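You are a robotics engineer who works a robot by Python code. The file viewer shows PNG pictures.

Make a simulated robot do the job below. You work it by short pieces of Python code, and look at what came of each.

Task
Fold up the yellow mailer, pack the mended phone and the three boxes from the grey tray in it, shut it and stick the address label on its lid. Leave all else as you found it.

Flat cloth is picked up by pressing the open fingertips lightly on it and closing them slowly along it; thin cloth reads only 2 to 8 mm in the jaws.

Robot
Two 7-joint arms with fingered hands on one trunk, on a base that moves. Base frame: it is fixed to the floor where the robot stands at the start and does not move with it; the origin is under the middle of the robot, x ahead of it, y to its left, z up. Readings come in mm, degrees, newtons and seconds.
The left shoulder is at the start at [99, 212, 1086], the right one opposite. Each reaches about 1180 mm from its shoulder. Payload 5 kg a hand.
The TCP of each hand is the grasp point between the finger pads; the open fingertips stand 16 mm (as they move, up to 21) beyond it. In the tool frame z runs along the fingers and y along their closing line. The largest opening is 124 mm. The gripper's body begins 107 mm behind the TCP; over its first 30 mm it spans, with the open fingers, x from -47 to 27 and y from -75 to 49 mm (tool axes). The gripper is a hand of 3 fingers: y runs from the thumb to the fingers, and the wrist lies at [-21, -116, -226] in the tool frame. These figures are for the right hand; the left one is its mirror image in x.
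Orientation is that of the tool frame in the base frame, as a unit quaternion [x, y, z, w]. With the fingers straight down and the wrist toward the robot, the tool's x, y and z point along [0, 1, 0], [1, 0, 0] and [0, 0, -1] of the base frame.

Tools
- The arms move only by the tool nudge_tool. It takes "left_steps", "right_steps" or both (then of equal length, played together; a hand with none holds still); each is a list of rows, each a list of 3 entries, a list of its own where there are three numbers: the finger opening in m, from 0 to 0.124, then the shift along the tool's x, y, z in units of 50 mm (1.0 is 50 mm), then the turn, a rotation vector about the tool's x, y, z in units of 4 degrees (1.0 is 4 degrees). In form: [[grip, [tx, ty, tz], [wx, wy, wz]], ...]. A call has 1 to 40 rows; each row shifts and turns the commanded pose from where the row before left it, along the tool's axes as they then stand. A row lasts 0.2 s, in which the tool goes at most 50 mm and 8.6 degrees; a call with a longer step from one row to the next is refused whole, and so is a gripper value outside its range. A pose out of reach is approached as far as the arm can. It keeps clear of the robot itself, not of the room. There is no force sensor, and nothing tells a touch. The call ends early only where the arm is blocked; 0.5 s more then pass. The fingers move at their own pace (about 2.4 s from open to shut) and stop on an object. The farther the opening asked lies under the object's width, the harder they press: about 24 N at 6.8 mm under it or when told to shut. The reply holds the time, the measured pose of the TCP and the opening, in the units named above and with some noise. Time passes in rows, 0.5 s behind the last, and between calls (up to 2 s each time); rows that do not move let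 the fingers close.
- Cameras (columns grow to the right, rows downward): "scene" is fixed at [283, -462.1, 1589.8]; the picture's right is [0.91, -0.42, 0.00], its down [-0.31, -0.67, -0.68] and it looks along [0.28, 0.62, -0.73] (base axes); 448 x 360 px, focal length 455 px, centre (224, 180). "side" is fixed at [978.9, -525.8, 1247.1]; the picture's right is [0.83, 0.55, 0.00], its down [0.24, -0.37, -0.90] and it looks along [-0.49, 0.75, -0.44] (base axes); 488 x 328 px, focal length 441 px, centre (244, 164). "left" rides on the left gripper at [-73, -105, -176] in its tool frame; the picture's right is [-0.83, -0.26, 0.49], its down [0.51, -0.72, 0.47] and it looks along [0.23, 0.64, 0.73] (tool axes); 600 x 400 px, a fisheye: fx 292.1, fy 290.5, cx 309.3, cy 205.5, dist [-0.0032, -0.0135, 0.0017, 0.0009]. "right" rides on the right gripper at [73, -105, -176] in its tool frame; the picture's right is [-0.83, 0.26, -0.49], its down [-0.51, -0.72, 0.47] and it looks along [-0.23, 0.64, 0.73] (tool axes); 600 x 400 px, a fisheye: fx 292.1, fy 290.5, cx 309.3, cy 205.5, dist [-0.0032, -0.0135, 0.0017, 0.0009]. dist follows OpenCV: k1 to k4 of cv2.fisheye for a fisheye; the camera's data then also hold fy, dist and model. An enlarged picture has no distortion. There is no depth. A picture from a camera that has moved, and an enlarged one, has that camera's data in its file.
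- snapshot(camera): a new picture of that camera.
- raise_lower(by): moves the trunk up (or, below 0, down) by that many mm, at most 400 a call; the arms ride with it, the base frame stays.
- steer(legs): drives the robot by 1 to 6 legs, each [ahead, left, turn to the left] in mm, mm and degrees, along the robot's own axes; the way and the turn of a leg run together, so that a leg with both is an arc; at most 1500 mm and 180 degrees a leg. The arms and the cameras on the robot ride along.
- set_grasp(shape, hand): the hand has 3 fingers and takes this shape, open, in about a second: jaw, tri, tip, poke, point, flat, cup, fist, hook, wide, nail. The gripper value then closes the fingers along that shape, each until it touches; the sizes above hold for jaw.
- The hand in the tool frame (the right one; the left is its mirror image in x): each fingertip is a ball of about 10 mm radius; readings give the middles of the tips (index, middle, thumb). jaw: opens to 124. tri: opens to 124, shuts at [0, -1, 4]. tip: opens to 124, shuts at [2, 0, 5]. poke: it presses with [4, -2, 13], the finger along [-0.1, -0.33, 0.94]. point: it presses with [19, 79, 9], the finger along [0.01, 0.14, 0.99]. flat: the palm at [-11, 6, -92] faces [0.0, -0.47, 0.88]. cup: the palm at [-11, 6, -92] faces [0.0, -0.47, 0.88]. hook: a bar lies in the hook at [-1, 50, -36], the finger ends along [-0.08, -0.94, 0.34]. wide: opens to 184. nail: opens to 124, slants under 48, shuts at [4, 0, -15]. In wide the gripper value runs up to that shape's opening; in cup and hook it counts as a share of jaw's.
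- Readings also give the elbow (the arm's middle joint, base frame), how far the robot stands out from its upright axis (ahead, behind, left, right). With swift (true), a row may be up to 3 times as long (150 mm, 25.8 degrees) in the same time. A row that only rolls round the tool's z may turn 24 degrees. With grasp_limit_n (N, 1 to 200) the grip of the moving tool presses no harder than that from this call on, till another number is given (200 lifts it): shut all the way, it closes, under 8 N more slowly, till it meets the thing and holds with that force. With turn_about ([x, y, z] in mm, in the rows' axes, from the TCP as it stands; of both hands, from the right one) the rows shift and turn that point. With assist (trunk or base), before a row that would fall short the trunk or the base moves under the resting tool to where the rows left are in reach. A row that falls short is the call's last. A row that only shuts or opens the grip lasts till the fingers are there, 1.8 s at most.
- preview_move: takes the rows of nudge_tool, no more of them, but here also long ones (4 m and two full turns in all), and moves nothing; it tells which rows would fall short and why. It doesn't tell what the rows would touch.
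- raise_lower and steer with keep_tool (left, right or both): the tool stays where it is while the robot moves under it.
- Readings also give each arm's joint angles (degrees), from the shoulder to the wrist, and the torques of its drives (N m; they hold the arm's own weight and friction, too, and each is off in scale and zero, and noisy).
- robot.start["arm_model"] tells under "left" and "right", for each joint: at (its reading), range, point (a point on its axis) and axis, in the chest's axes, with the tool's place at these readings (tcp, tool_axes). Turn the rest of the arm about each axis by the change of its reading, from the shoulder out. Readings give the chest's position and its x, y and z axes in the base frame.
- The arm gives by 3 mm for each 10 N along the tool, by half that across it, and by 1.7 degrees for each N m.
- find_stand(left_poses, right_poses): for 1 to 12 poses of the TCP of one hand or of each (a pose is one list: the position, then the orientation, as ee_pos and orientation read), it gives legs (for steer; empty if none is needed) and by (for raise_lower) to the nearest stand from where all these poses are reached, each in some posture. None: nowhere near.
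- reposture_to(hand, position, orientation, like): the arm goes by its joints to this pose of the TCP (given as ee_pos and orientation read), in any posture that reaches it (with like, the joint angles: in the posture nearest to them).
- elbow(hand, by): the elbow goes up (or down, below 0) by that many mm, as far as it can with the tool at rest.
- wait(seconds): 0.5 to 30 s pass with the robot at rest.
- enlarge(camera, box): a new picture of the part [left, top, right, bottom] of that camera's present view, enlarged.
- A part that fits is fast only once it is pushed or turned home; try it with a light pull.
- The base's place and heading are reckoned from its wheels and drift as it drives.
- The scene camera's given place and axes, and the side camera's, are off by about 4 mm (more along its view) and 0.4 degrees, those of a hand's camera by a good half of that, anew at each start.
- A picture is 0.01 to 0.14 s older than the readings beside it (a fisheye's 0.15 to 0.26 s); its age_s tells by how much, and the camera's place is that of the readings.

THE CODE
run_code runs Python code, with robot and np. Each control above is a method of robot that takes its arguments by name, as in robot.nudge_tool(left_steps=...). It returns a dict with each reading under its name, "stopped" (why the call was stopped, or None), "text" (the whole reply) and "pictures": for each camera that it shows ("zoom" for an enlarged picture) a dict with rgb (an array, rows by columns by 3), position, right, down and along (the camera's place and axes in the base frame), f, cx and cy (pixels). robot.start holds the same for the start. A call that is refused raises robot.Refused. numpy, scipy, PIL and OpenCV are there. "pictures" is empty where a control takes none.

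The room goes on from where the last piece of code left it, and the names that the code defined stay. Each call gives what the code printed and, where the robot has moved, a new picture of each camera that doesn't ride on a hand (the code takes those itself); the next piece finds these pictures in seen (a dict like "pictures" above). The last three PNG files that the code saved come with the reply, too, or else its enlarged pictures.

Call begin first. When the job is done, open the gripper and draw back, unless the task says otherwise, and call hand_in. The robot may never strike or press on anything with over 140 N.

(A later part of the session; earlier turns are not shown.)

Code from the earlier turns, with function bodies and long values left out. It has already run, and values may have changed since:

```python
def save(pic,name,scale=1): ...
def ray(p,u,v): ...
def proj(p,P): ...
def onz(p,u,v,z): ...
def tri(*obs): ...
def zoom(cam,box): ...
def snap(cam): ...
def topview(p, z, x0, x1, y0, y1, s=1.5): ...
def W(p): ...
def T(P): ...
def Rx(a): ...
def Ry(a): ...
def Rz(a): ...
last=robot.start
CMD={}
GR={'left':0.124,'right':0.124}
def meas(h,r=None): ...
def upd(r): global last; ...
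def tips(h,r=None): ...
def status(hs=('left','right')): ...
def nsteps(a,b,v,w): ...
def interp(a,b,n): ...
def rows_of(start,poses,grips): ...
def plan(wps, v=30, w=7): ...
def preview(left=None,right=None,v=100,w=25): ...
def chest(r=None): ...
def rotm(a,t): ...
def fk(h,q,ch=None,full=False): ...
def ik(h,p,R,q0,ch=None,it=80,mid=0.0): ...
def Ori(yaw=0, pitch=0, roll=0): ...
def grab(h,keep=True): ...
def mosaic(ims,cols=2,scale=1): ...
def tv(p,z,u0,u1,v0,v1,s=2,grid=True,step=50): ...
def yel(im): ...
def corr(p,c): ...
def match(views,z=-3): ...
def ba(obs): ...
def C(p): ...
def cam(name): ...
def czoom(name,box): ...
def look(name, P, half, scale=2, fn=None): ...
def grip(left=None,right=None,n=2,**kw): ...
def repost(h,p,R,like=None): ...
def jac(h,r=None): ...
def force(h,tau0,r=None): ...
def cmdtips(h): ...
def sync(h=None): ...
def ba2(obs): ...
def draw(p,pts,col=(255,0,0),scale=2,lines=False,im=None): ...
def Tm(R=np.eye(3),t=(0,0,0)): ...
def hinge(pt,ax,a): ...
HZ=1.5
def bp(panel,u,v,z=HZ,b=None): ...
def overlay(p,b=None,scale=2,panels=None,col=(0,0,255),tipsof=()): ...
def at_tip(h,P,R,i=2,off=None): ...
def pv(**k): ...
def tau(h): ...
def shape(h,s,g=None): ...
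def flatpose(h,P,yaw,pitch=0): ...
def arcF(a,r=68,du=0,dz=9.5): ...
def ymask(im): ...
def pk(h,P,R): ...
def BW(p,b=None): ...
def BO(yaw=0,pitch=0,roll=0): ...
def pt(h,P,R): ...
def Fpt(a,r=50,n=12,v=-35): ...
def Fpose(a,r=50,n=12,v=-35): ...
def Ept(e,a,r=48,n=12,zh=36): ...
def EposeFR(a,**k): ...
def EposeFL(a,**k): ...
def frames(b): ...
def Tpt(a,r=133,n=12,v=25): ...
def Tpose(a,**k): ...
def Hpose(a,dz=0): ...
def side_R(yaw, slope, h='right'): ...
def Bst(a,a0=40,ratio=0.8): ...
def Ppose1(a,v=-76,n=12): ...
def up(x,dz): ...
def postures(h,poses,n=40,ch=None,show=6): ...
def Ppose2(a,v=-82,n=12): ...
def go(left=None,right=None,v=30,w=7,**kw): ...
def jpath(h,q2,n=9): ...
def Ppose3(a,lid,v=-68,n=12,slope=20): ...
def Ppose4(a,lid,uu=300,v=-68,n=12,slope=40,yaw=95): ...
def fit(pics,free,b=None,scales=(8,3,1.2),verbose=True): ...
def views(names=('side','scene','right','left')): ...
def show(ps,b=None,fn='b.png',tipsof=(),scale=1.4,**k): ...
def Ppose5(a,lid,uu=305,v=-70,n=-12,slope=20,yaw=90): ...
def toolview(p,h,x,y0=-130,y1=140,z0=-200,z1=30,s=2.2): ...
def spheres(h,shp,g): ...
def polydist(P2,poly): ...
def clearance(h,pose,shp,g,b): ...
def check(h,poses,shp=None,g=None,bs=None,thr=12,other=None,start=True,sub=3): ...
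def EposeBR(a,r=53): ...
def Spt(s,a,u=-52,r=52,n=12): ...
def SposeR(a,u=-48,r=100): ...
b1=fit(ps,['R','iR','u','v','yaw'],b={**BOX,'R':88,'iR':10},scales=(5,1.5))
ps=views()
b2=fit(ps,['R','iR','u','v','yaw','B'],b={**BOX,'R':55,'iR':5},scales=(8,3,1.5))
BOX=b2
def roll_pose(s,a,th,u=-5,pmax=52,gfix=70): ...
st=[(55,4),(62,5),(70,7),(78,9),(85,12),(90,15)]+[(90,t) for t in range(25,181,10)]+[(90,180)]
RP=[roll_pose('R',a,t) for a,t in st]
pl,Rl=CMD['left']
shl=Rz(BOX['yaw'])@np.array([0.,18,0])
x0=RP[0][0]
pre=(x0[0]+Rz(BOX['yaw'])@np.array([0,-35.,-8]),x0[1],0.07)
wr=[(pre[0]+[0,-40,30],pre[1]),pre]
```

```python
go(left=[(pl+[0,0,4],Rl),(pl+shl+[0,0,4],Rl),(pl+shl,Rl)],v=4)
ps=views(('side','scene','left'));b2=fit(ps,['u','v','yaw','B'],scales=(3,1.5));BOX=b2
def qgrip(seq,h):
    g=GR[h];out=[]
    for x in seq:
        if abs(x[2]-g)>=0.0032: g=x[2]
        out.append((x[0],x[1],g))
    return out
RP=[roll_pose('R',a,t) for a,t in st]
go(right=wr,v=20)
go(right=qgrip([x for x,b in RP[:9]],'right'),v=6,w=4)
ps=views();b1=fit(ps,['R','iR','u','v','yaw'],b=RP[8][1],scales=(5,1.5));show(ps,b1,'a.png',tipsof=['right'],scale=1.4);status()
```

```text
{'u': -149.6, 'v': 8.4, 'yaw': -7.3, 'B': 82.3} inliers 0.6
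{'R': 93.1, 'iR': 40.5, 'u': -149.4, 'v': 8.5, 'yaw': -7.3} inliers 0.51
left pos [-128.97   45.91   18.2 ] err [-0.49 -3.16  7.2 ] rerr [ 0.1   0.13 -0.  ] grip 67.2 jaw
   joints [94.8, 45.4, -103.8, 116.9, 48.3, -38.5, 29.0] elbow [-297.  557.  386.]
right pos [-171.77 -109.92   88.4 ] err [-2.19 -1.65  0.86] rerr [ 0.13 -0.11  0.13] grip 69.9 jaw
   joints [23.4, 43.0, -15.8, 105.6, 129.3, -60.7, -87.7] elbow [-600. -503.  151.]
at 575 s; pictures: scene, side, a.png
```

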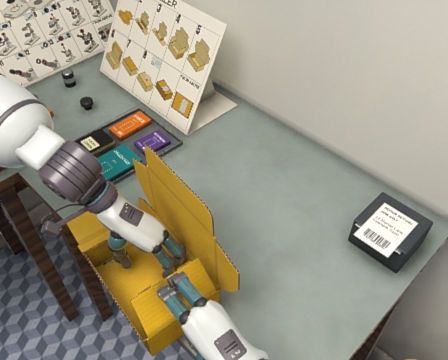

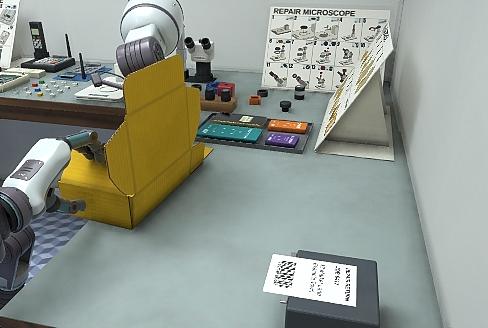

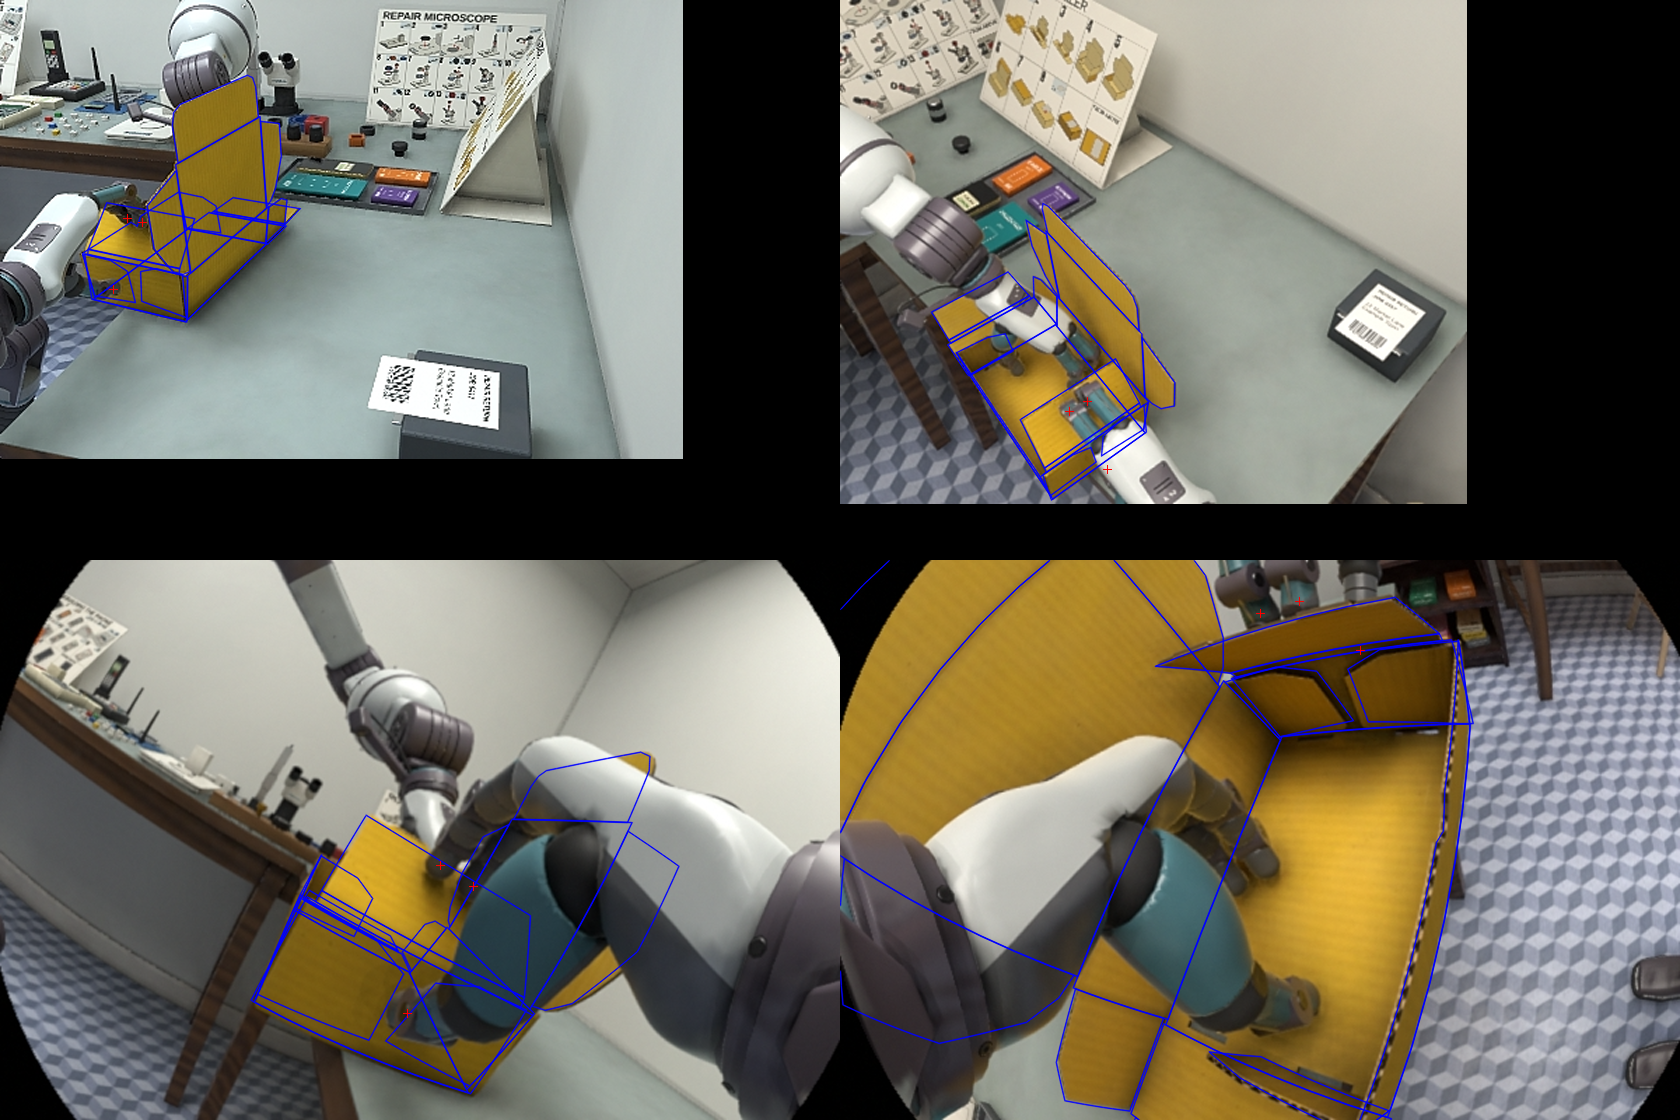

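```python
go(right=qgrip([x for x,b in RP[9:16]],'right'),v=5,w=3)
pl,Rl=CMD['left'];shl=Rz(BOX['yaw'])@np.array([-7.,0,0])
go(left=[(pl+[0,0,3],Rl),(pl+shl+[0,0,3],Rl),(pl+shl,Rl)],v=3)
ps=[look('side',BW((0,-100,60)),130),look('scene',BW((0,-80,40)),130),cam('right'),look('left',BW((0,-100,40)),110)];b1=fit(ps,['R','iR','u','v','yaw','B'],b={**RP[15][1],'B':88},scales=(5,1.5));show(ps,b1,'a.png',tipsof=['right'],scale=1.4);status()
```

```text
{'R': 109.4, 'iR': 85.0, 'u': -150.0, 'v': 6.7, 'yaw': -7.4, 'B': 83.6} inliers 0.49
left pos [-134.71   46.82   18.5 ] err [ 0.72 -3.15  7.5 ] rerr [ 0.  0. -0.] grip 66.4 jaw
   joints [94.4, 45.7, -103.6, 117.7, 47.3, -39.1, 29.5] elbow [-301.  558.  386.]
right pos [-168.56  -88.12   55.8 ] err [-1.73 -1.33  1.44] rerr [ 0.09 -0.35  0.01] grip 52.1 jaw
   joints [37.2, 51.7, -33.4, 114.4, 99.6, -52.4, -59.7] elbow [-531. -548.  211.]
at 580 s; pictures: scene, side, a.png
```

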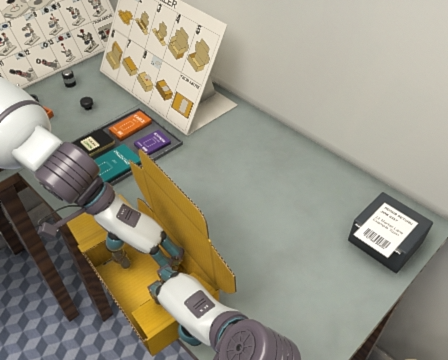

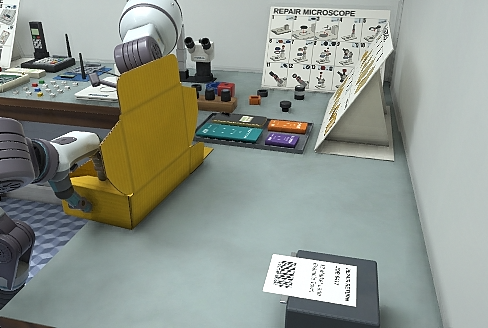

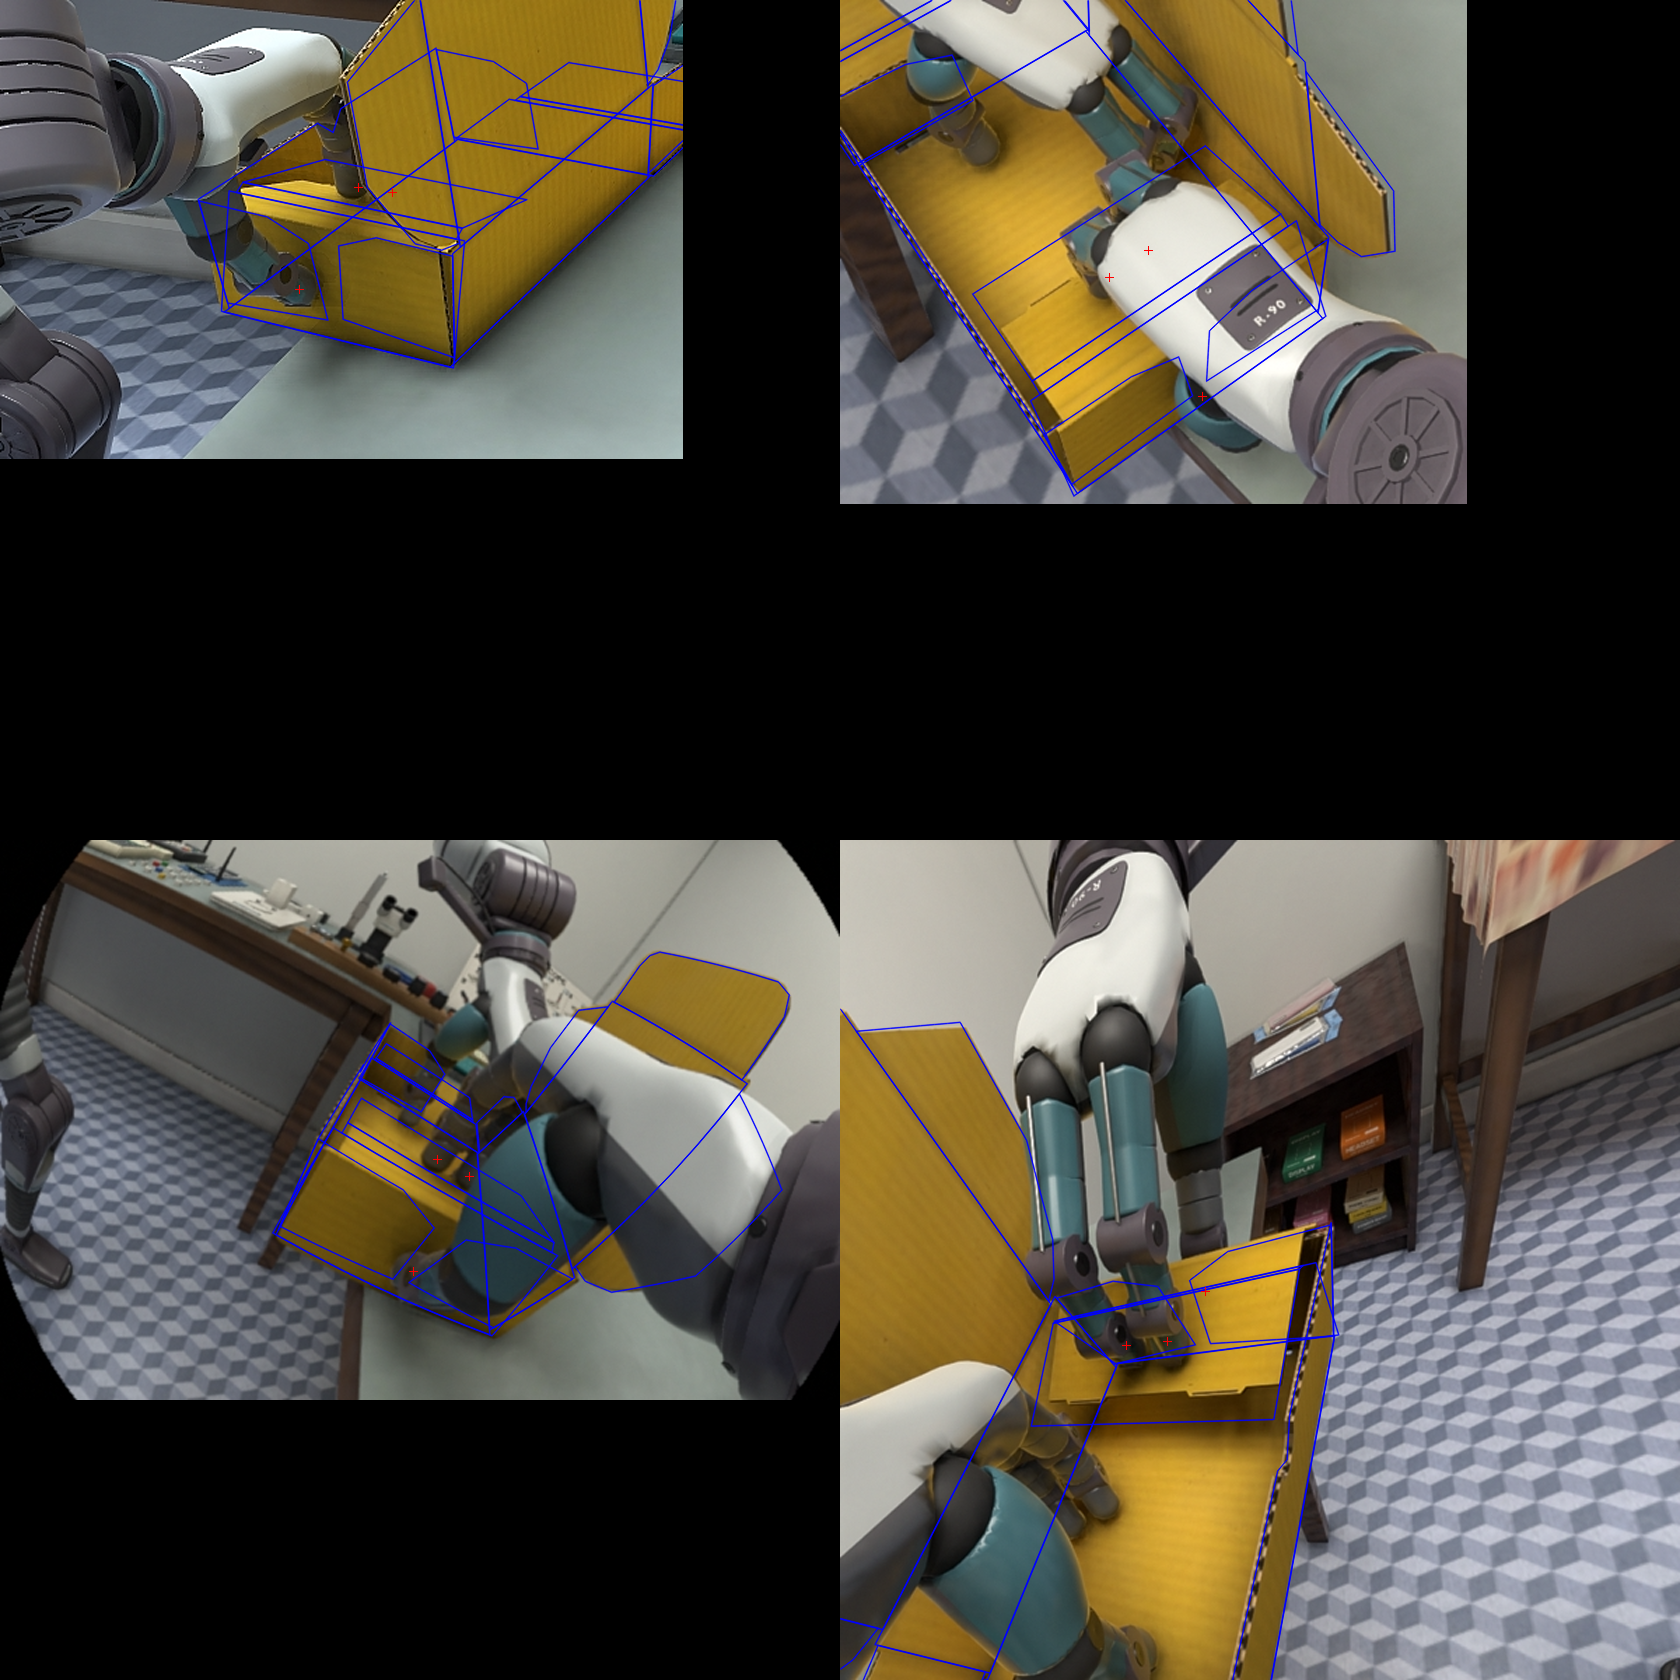

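```python
go(right=qgrip([x for x,b in RP[16:21]],'right'),v=4,w=2.5);grip(right=GR['right'],n=2)
status();print(last['right_fingertips'])
save(look('left',BW((0,-100,25)),70),'a.png',1.8);save(look('side',BW((0,-100,50)),90),'b.png',1.8)
```

```text
left pos [-134.87   46.66   18.5 ] err [ 0.55 -3.3   7.5 ] rerr [ 0.  0. -0.] grip 66.3 jaw
   joints [94.4, 45.8, -103.6, 117.7, 47.3, -39.1, 29.5] elbow [-301.  559.  385.]
right pos [-169.06  -99.21   37.3 ] err [-0.85 -1.69  1.29] rerr [ 0.02  0.04 -0.2 ] grip 25.0 jaw
   joints [47.4, 51.0, -42.8, 117.5, 78.4, -63.2, -39.1] elbow [-480. -539.  225.]
[[9.3, 20.8, 4.1], [-15.6, 21.7, 3.8], [0.9, -18.6, 3.3]]
at 583 s; pictures: scene, side, a.png, b.png
```

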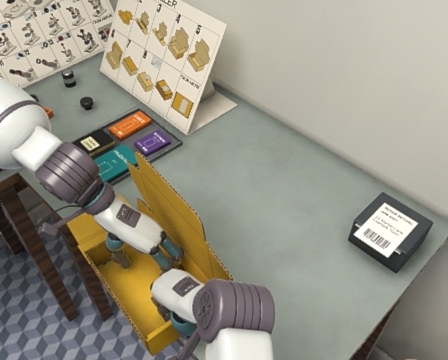

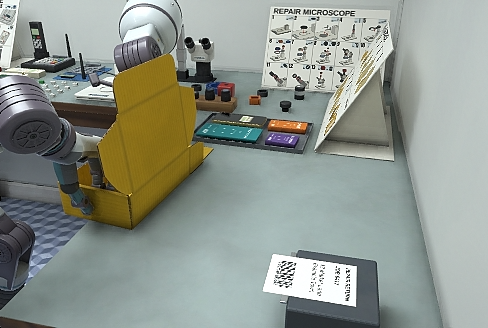

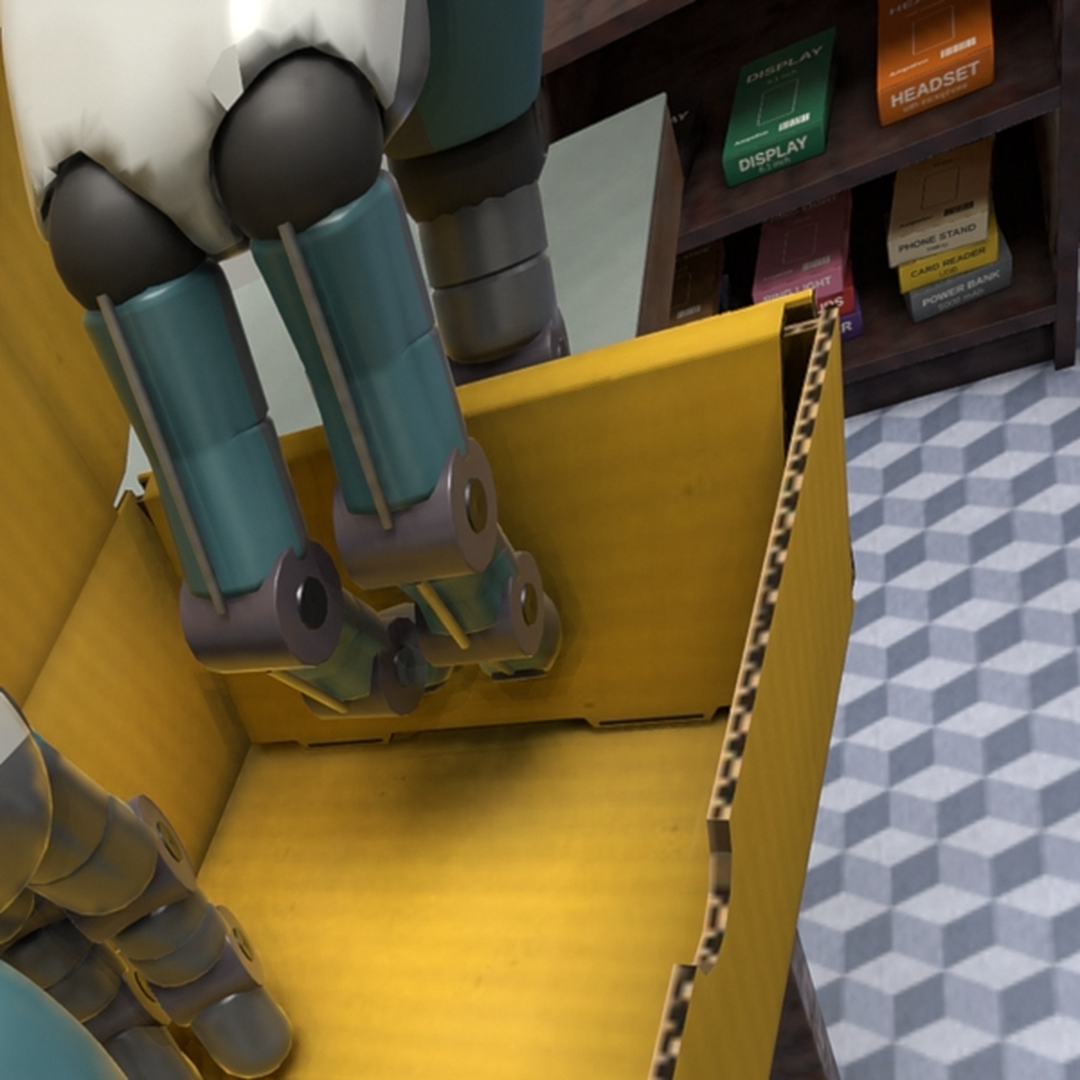

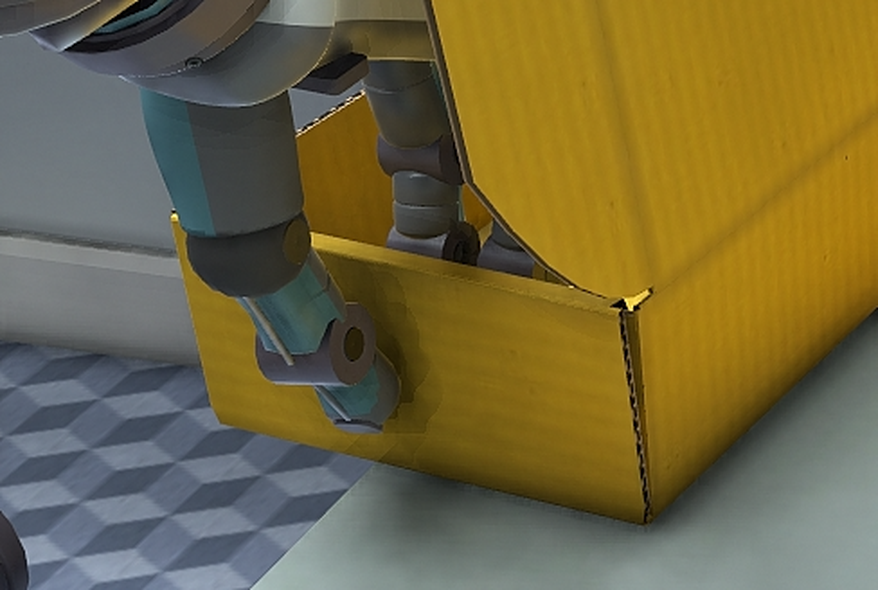

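```python
bias=Rz(BOX['yaw'])@np.array([0,1.5,0])
x=RP[21][0];go(right=[(x[0]+bias,x[1],0.014)],v=3,w=2);grip(right=0.014,n=2);print(last['right_grip_width'],last['right_fingertips'])
a1=look('left',BW((0,-100,25)),70)
x=RP[22][0];go(right=[(x[0]+bias,x[1],0.009)],v=3,w=2);grip(right=0.009,n=2);print(last['right_grip_width'],last['right_fingertips'])
a2=look('left',BW((0,-100,25)),70)
grip(right=0.004,n=3);print(last['right_grip_width'],last['right_fingertips']);status()
save(mosaic([a1,a2]),'a.png',1.3);save(look('left',BW((0,-100,25)),70),'b.png',1.8)
```

```text
20.4 [[7.7, 19.3, 4.5], [-15.3, 20.2, 3.9], [1.2, -17.4, 3.1]]
18.8 [[8.9, 18.6, 4.9], [-15.9, 19.9, 5.1], [1.2, -17.4, 3.1]]
18.8 [[8.9, 18.6, 4.9], [-15.9, 19.9, 5.1], [1.2, -17.4, 3.1]]
left pos [-135.02   46.83   18.5 ] err [ 0.4  -3.14  7.5 ] rerr [ 0.  0. -0.] grip 66.4 jaw
   joints [94.4, 45.7, -103.6, 117.7, 47.3, -39.1, 29.5] elbow [-297.  558.  386.]
right pos [-169.88 -101.46   36.8 ] err [-1.21 -0.32  3.55] rerr [ 0.39 -0.2  -0.2 ] grip 18.8 jaw
   joints [48.5, 50.7, -43.7, 118.0, 76.2, -65.0, -37.2] elbow [-476. -537.  227.]
at 587 s; pictures: scene, side, a.png, b.png
```

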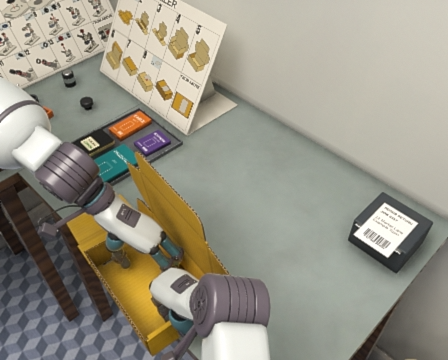

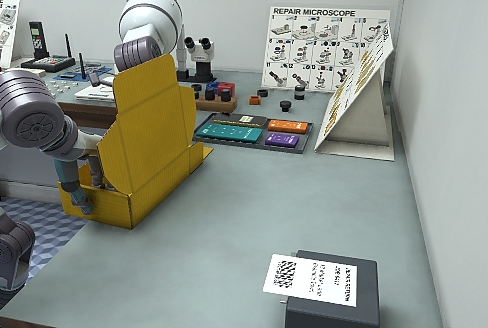

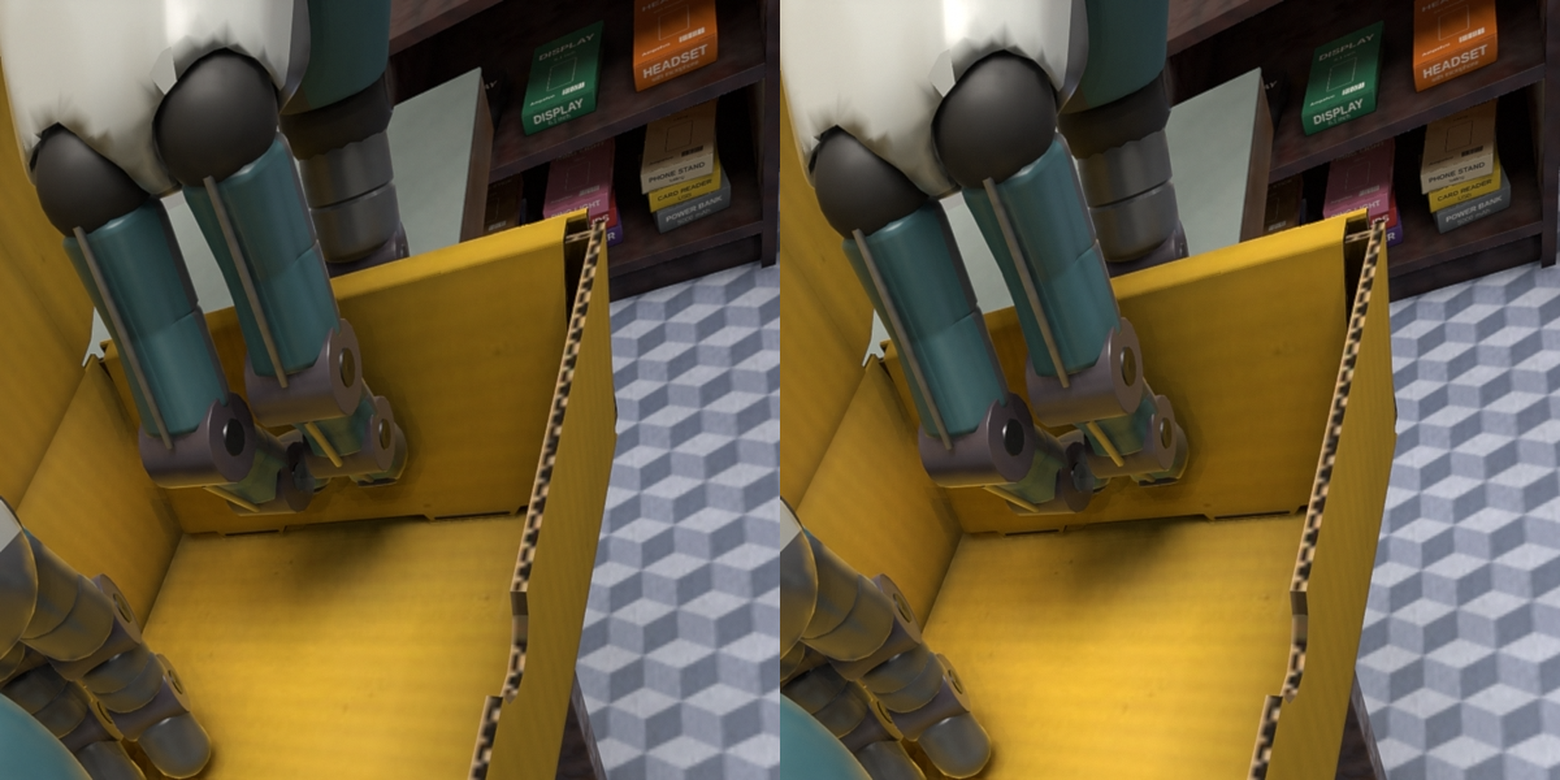

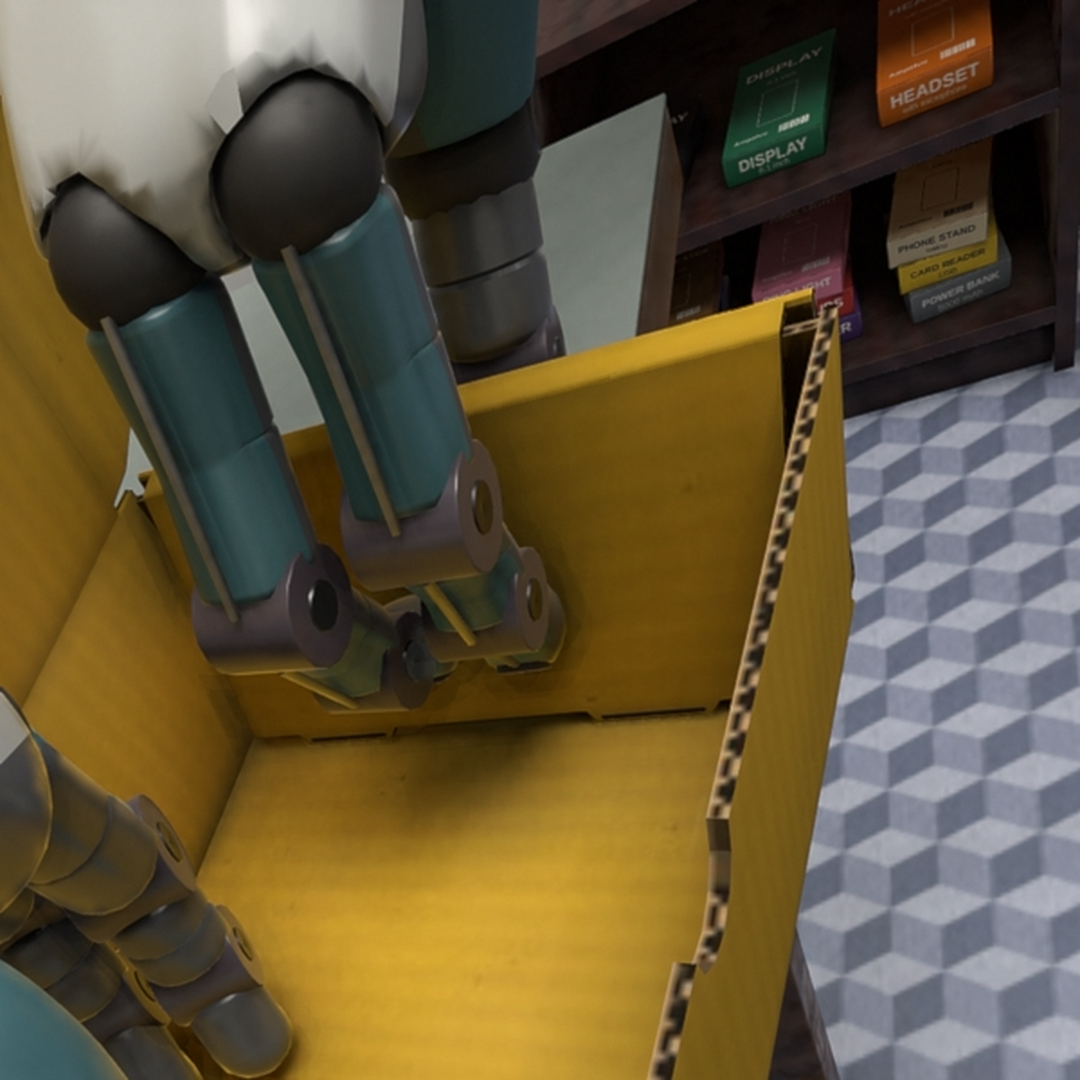

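```python
p,R=CMD['right']
for dz in (3,5,7):
    go(right=[(p+[0,0,dz],R,0.0)],v=3);grip(right=0.0,n=2);print(dz,last['right_grip_width'],meas('right')[0]-CMD['right'][0],last['right_fingertips'])
save(look('left',BW((0,-100,15)),50),'b.png',1.8);save(look('side',BW((0,-100,50)),90),'a.png',1.8)
```

```text
3 18.5 [-0.95  0.97  1.25] [[8.9, 18.6, 4.9], [-15.9, 19.9, 5.1], [1.2, -17.4, 3.1]]
5 18.2 [-1.21  0.85 -0.55] [[8.9, 18.6, 4.9], [-15.9, 19.9, 5.1], [1.2, -17.4, 3.1]]
7 18.0 [-2.19  0.78 -2.55] [[8.9, 18.6, 4.9], [-15.9, 19.9, 5.1], [1.2, -17.4, 3.1]]
at 589 s; pictures: scene, side, b.png, a.png
```

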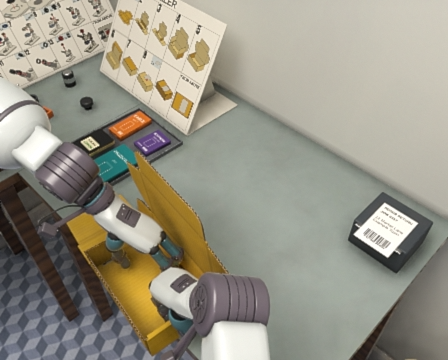

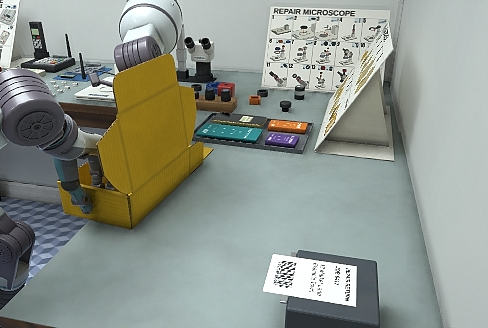

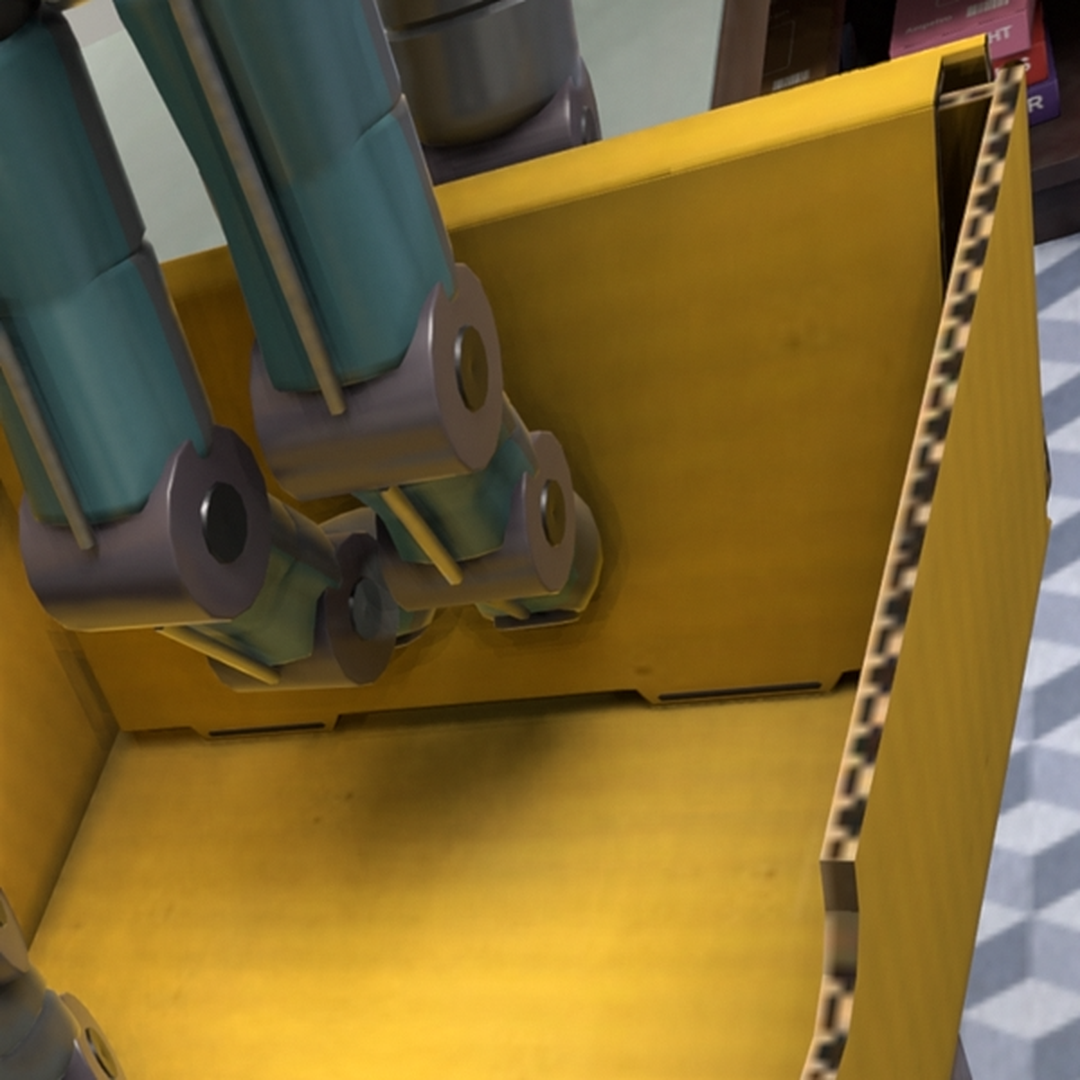

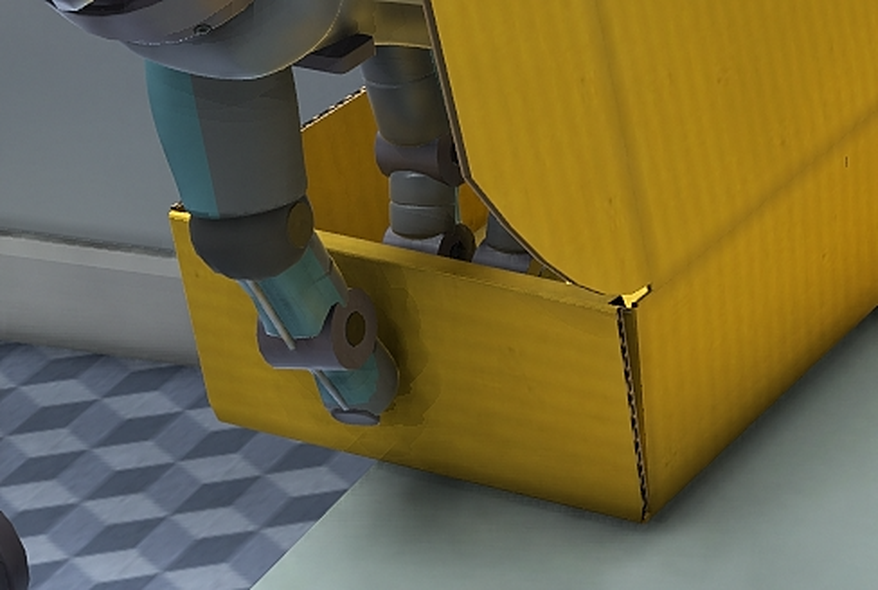

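```python
def rot_about(pose,P,axis,deg):
    Q=rotm(np.array(axis,float)/np.linalg.norm(axis),np.radians(deg));return (P+Q@(pose[0]-P),Q@pose[1])
go(right=[(p+[0,0,4.5],R,0.0)],v=3)
base=CMD['right'];Pth=base[0]+base[1]@np.array([1,-17.4,3]);ax=Rz(BOX['yaw'])@np.array([1.,0,0])
ims=[]
for d in (3,6,9):
    go(right=[rot_about(base,Pth,ax,d)],v=3,w=1.5);grip(right=0.0,n=2);print(d,last['right_grip_width'],meas('right')[0]-CMD['right'][0],last['right_fingertips'])
    if last['right_grip_width']<12: break
save(look('left',BW((0,-100,15)),50),'b.png',1.8);save(look('side',BW((0,-100,50)),90),'a.png',1.8)
```

```text
3 17.5 [-0.11 -0.4  -0.65] [[8.2, 17.5, 3.9], [-15.2, 19.4, 5.6], [1.0, -14.7, 3.3]]
6 15.7 [-3.09 -1.41 -1.34] [[7.8, 15.4, 5.1], [-16.2, 16.7, 3.8], [0.9, -13.9, 1.8]]
9 15.3 [-2.16 -2.19 -0.32] [[7.7, 14.6, 4.2], [-16.0, 16.1, 4.0], [0.9, -13.0, 2.2]]
at 594 s; pictures: scene, side, b.png, a.png
```

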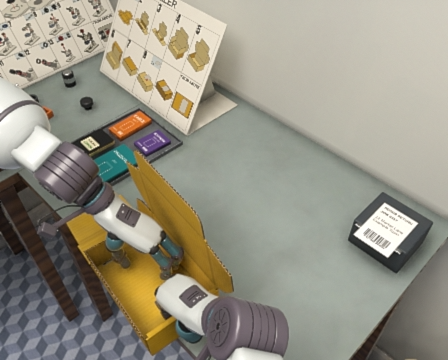

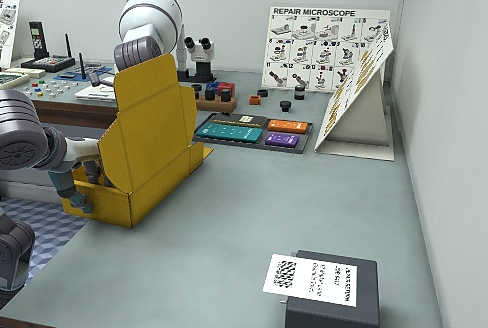

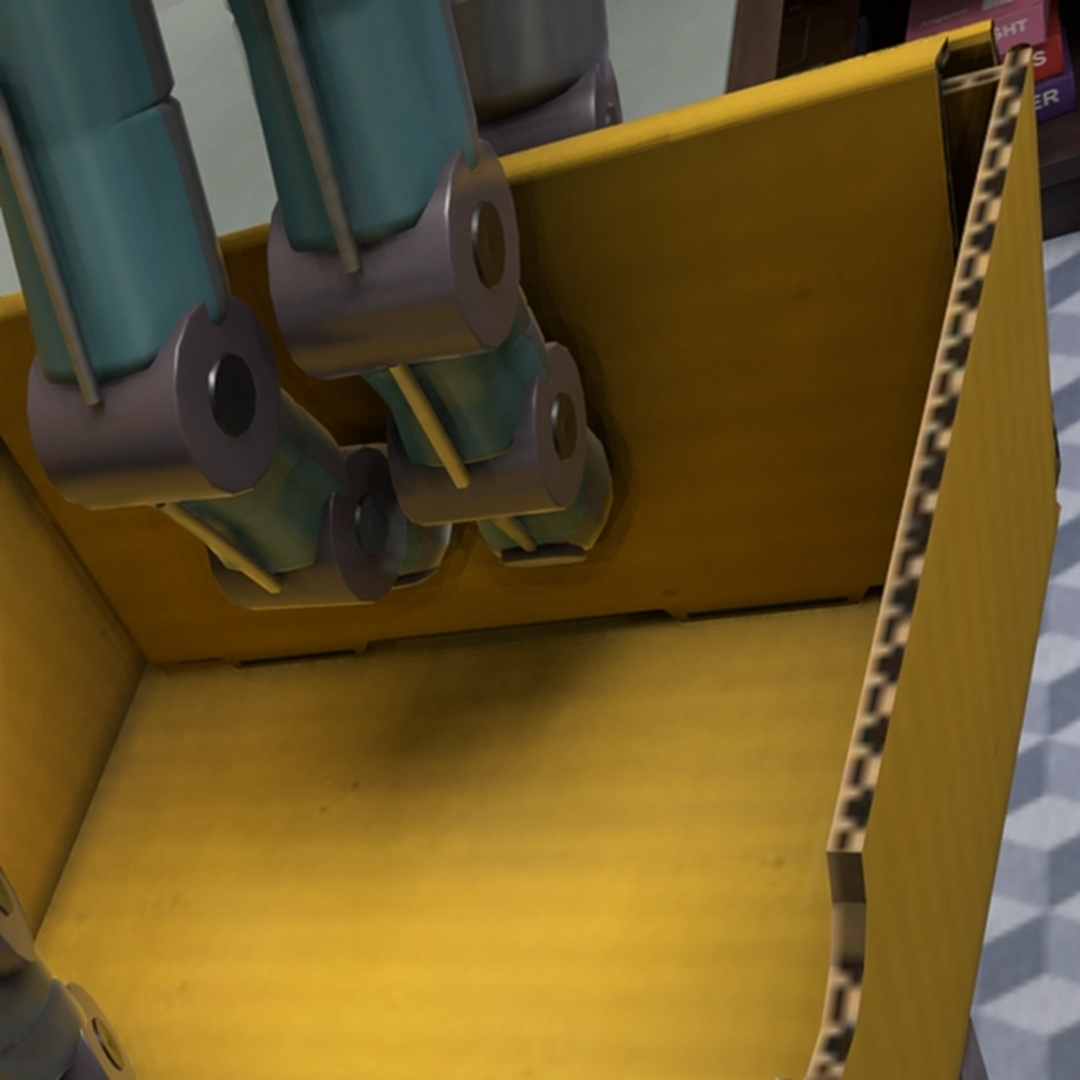

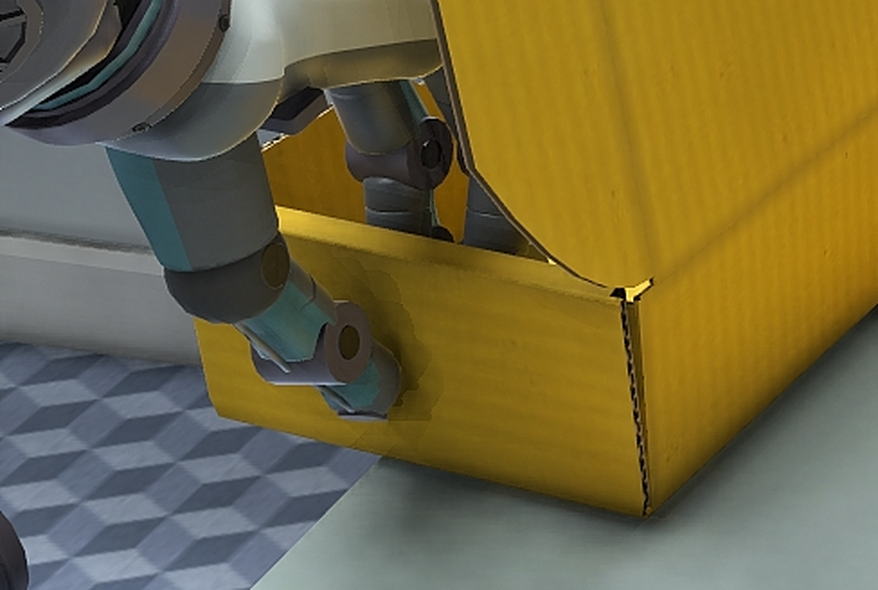

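```python
b0=(base[0]+[0,0,-1.5],base[1]);Pth=b0[0]+b0[1]@np.array([1,-13,2])
for d in (6,3,0,-3):
    go(right=[rot_about(b0,Pth,ax,d)],v=3,w=1.5);grip(right=0.0,n=1);print(d,last['right_grip_width'],meas('right')[0]-CMD['right'][0],last['right_fingertips'])
save(look('left',BW((0,-100,15)),50),'b.png',1.8);save(look('side',BW((0,-100,50)),90),'a.png',1.8)
```

```text
6 13.3 [-1.45 -3.74 -0.99] [[8.7, 13.2, 4.3], [-17.0, 14.4, 3.2], [1.0, -12.3, 1.7]]
3 12.8 [-0.92 -3.26  1.28] [[8.7, 13.2, 4.3], [-17.0, 14.4, 3.2], [1.0, -12.3, 1.7]]
0 11.4 [-1.08 -2.91  1.45] [[9.0, 11.9, 3.9], [-14.7, 13.2, 2.8], [1.0, -12.3, 1.7]]
-3 10.8 [-0.35 -3.6   0.53] [[9.0, 11.9, 3.9], [-14.7, 13.2, 2.8], [1.0, -12.3, 1.7]]
at 599 s; pictures: scene, side, b.png, a.png
```

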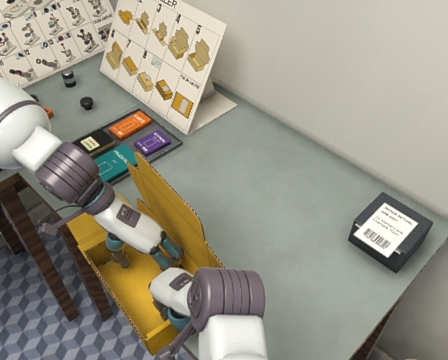

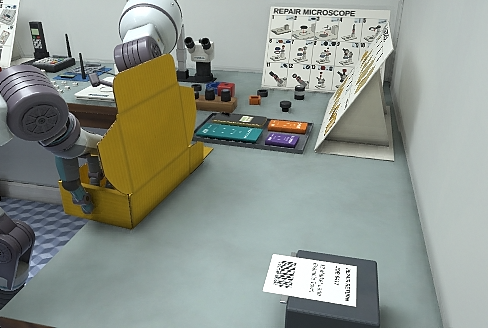

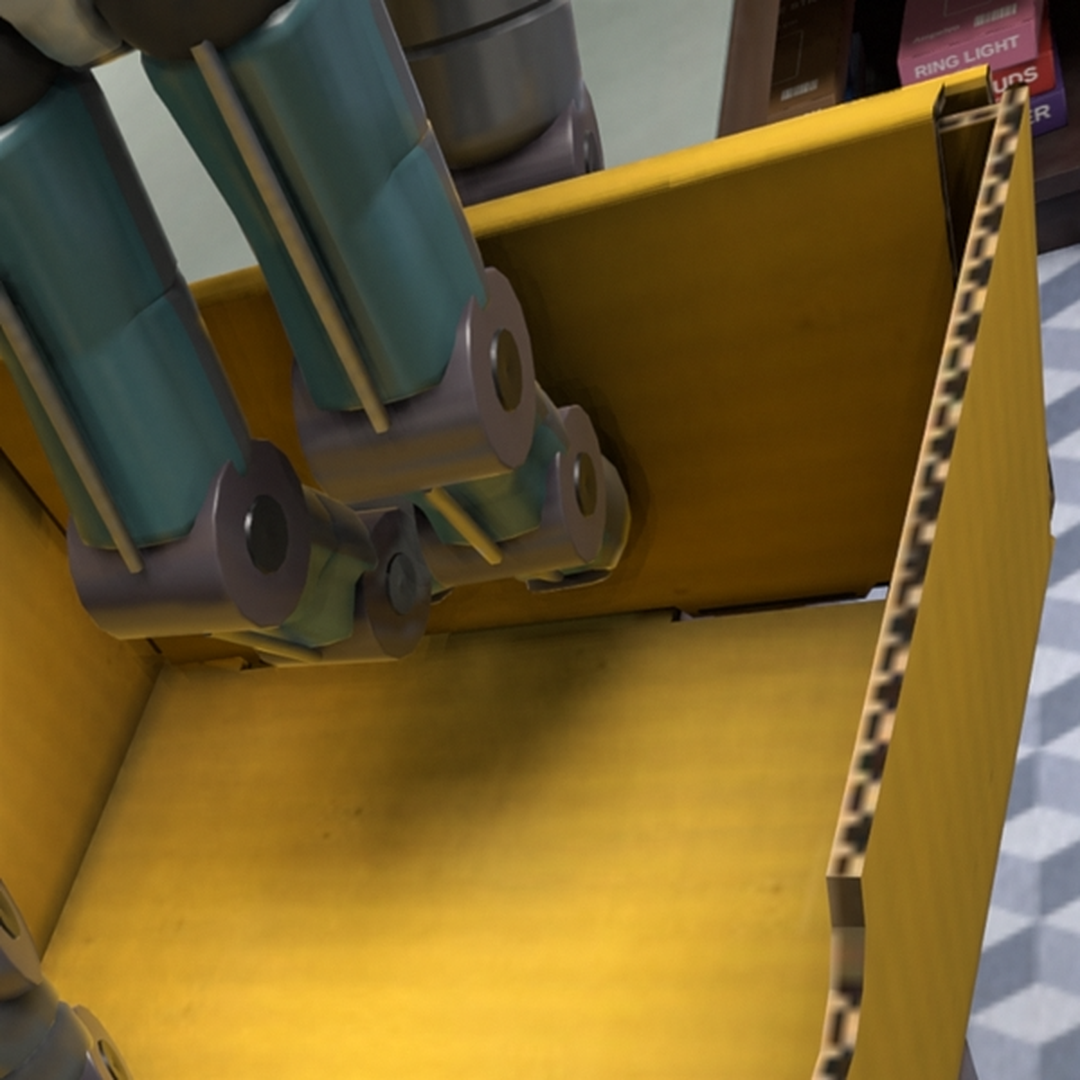

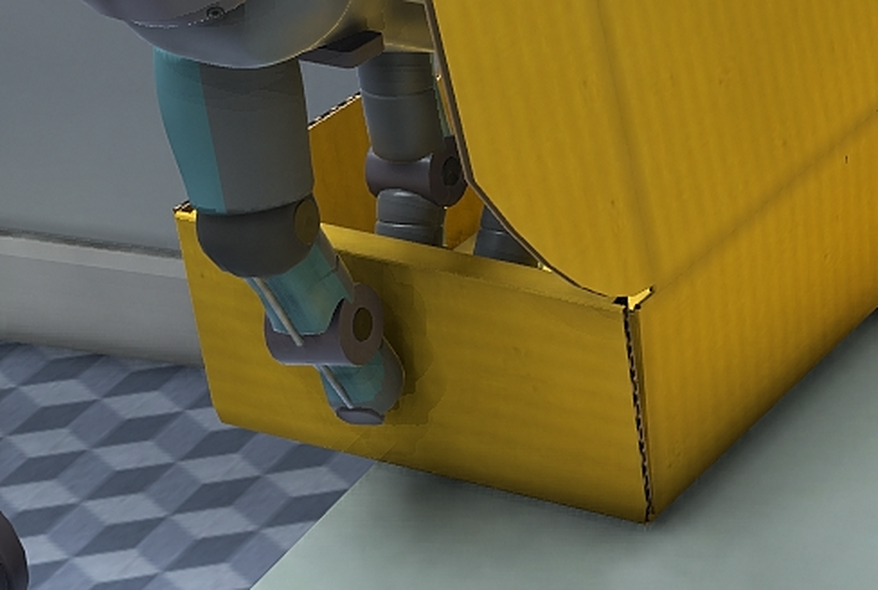

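```python
b0=(b0[0]+Rz(BOX['yaw'])@np.array([0,-2,0]),b0[1]);Pth=b0[0]+b0[1]@np.array([1,-13,2])
for d in (-6,-9):
    go(right=[rot_about(b0,Pth,ax,d)],v=3,w=1.5);grip(right=0.0,n=1);print(d,last['right_grip_width'],meas('right')[0]-CMD['right'][0],last['right_fingertips'])
a1=look('left',BW((0,-100,15)),50)
grip(right=0.016,n=2);grip(right=0.03,n=2);go(right=[rot_about(b0,Pth,ax,0)],w=2)
grip(right=0.05,n=2)
save(mosaic([a1,look('left',BW((0,-100,15)),50)]),'b.png',1.4);save(look('side',BW((0,-100,50)),90),'a.png',1.8)
```

```text
-6 10.2 [-1.17 -1.08  2.12] [[9.0, 11.9, 3.9], [-15.0, 12.5, 3.5], [1.0, -12.3, 1.7]]
-9 10.1 [-1.32 -0.94  2.61] [[8.9, 13.1, 3.6], [-15.0, 12.5, 3.5], [1.0, -12.3, 1.7]]
at 606 s; pictures: scene, side, b.png, a.png
```

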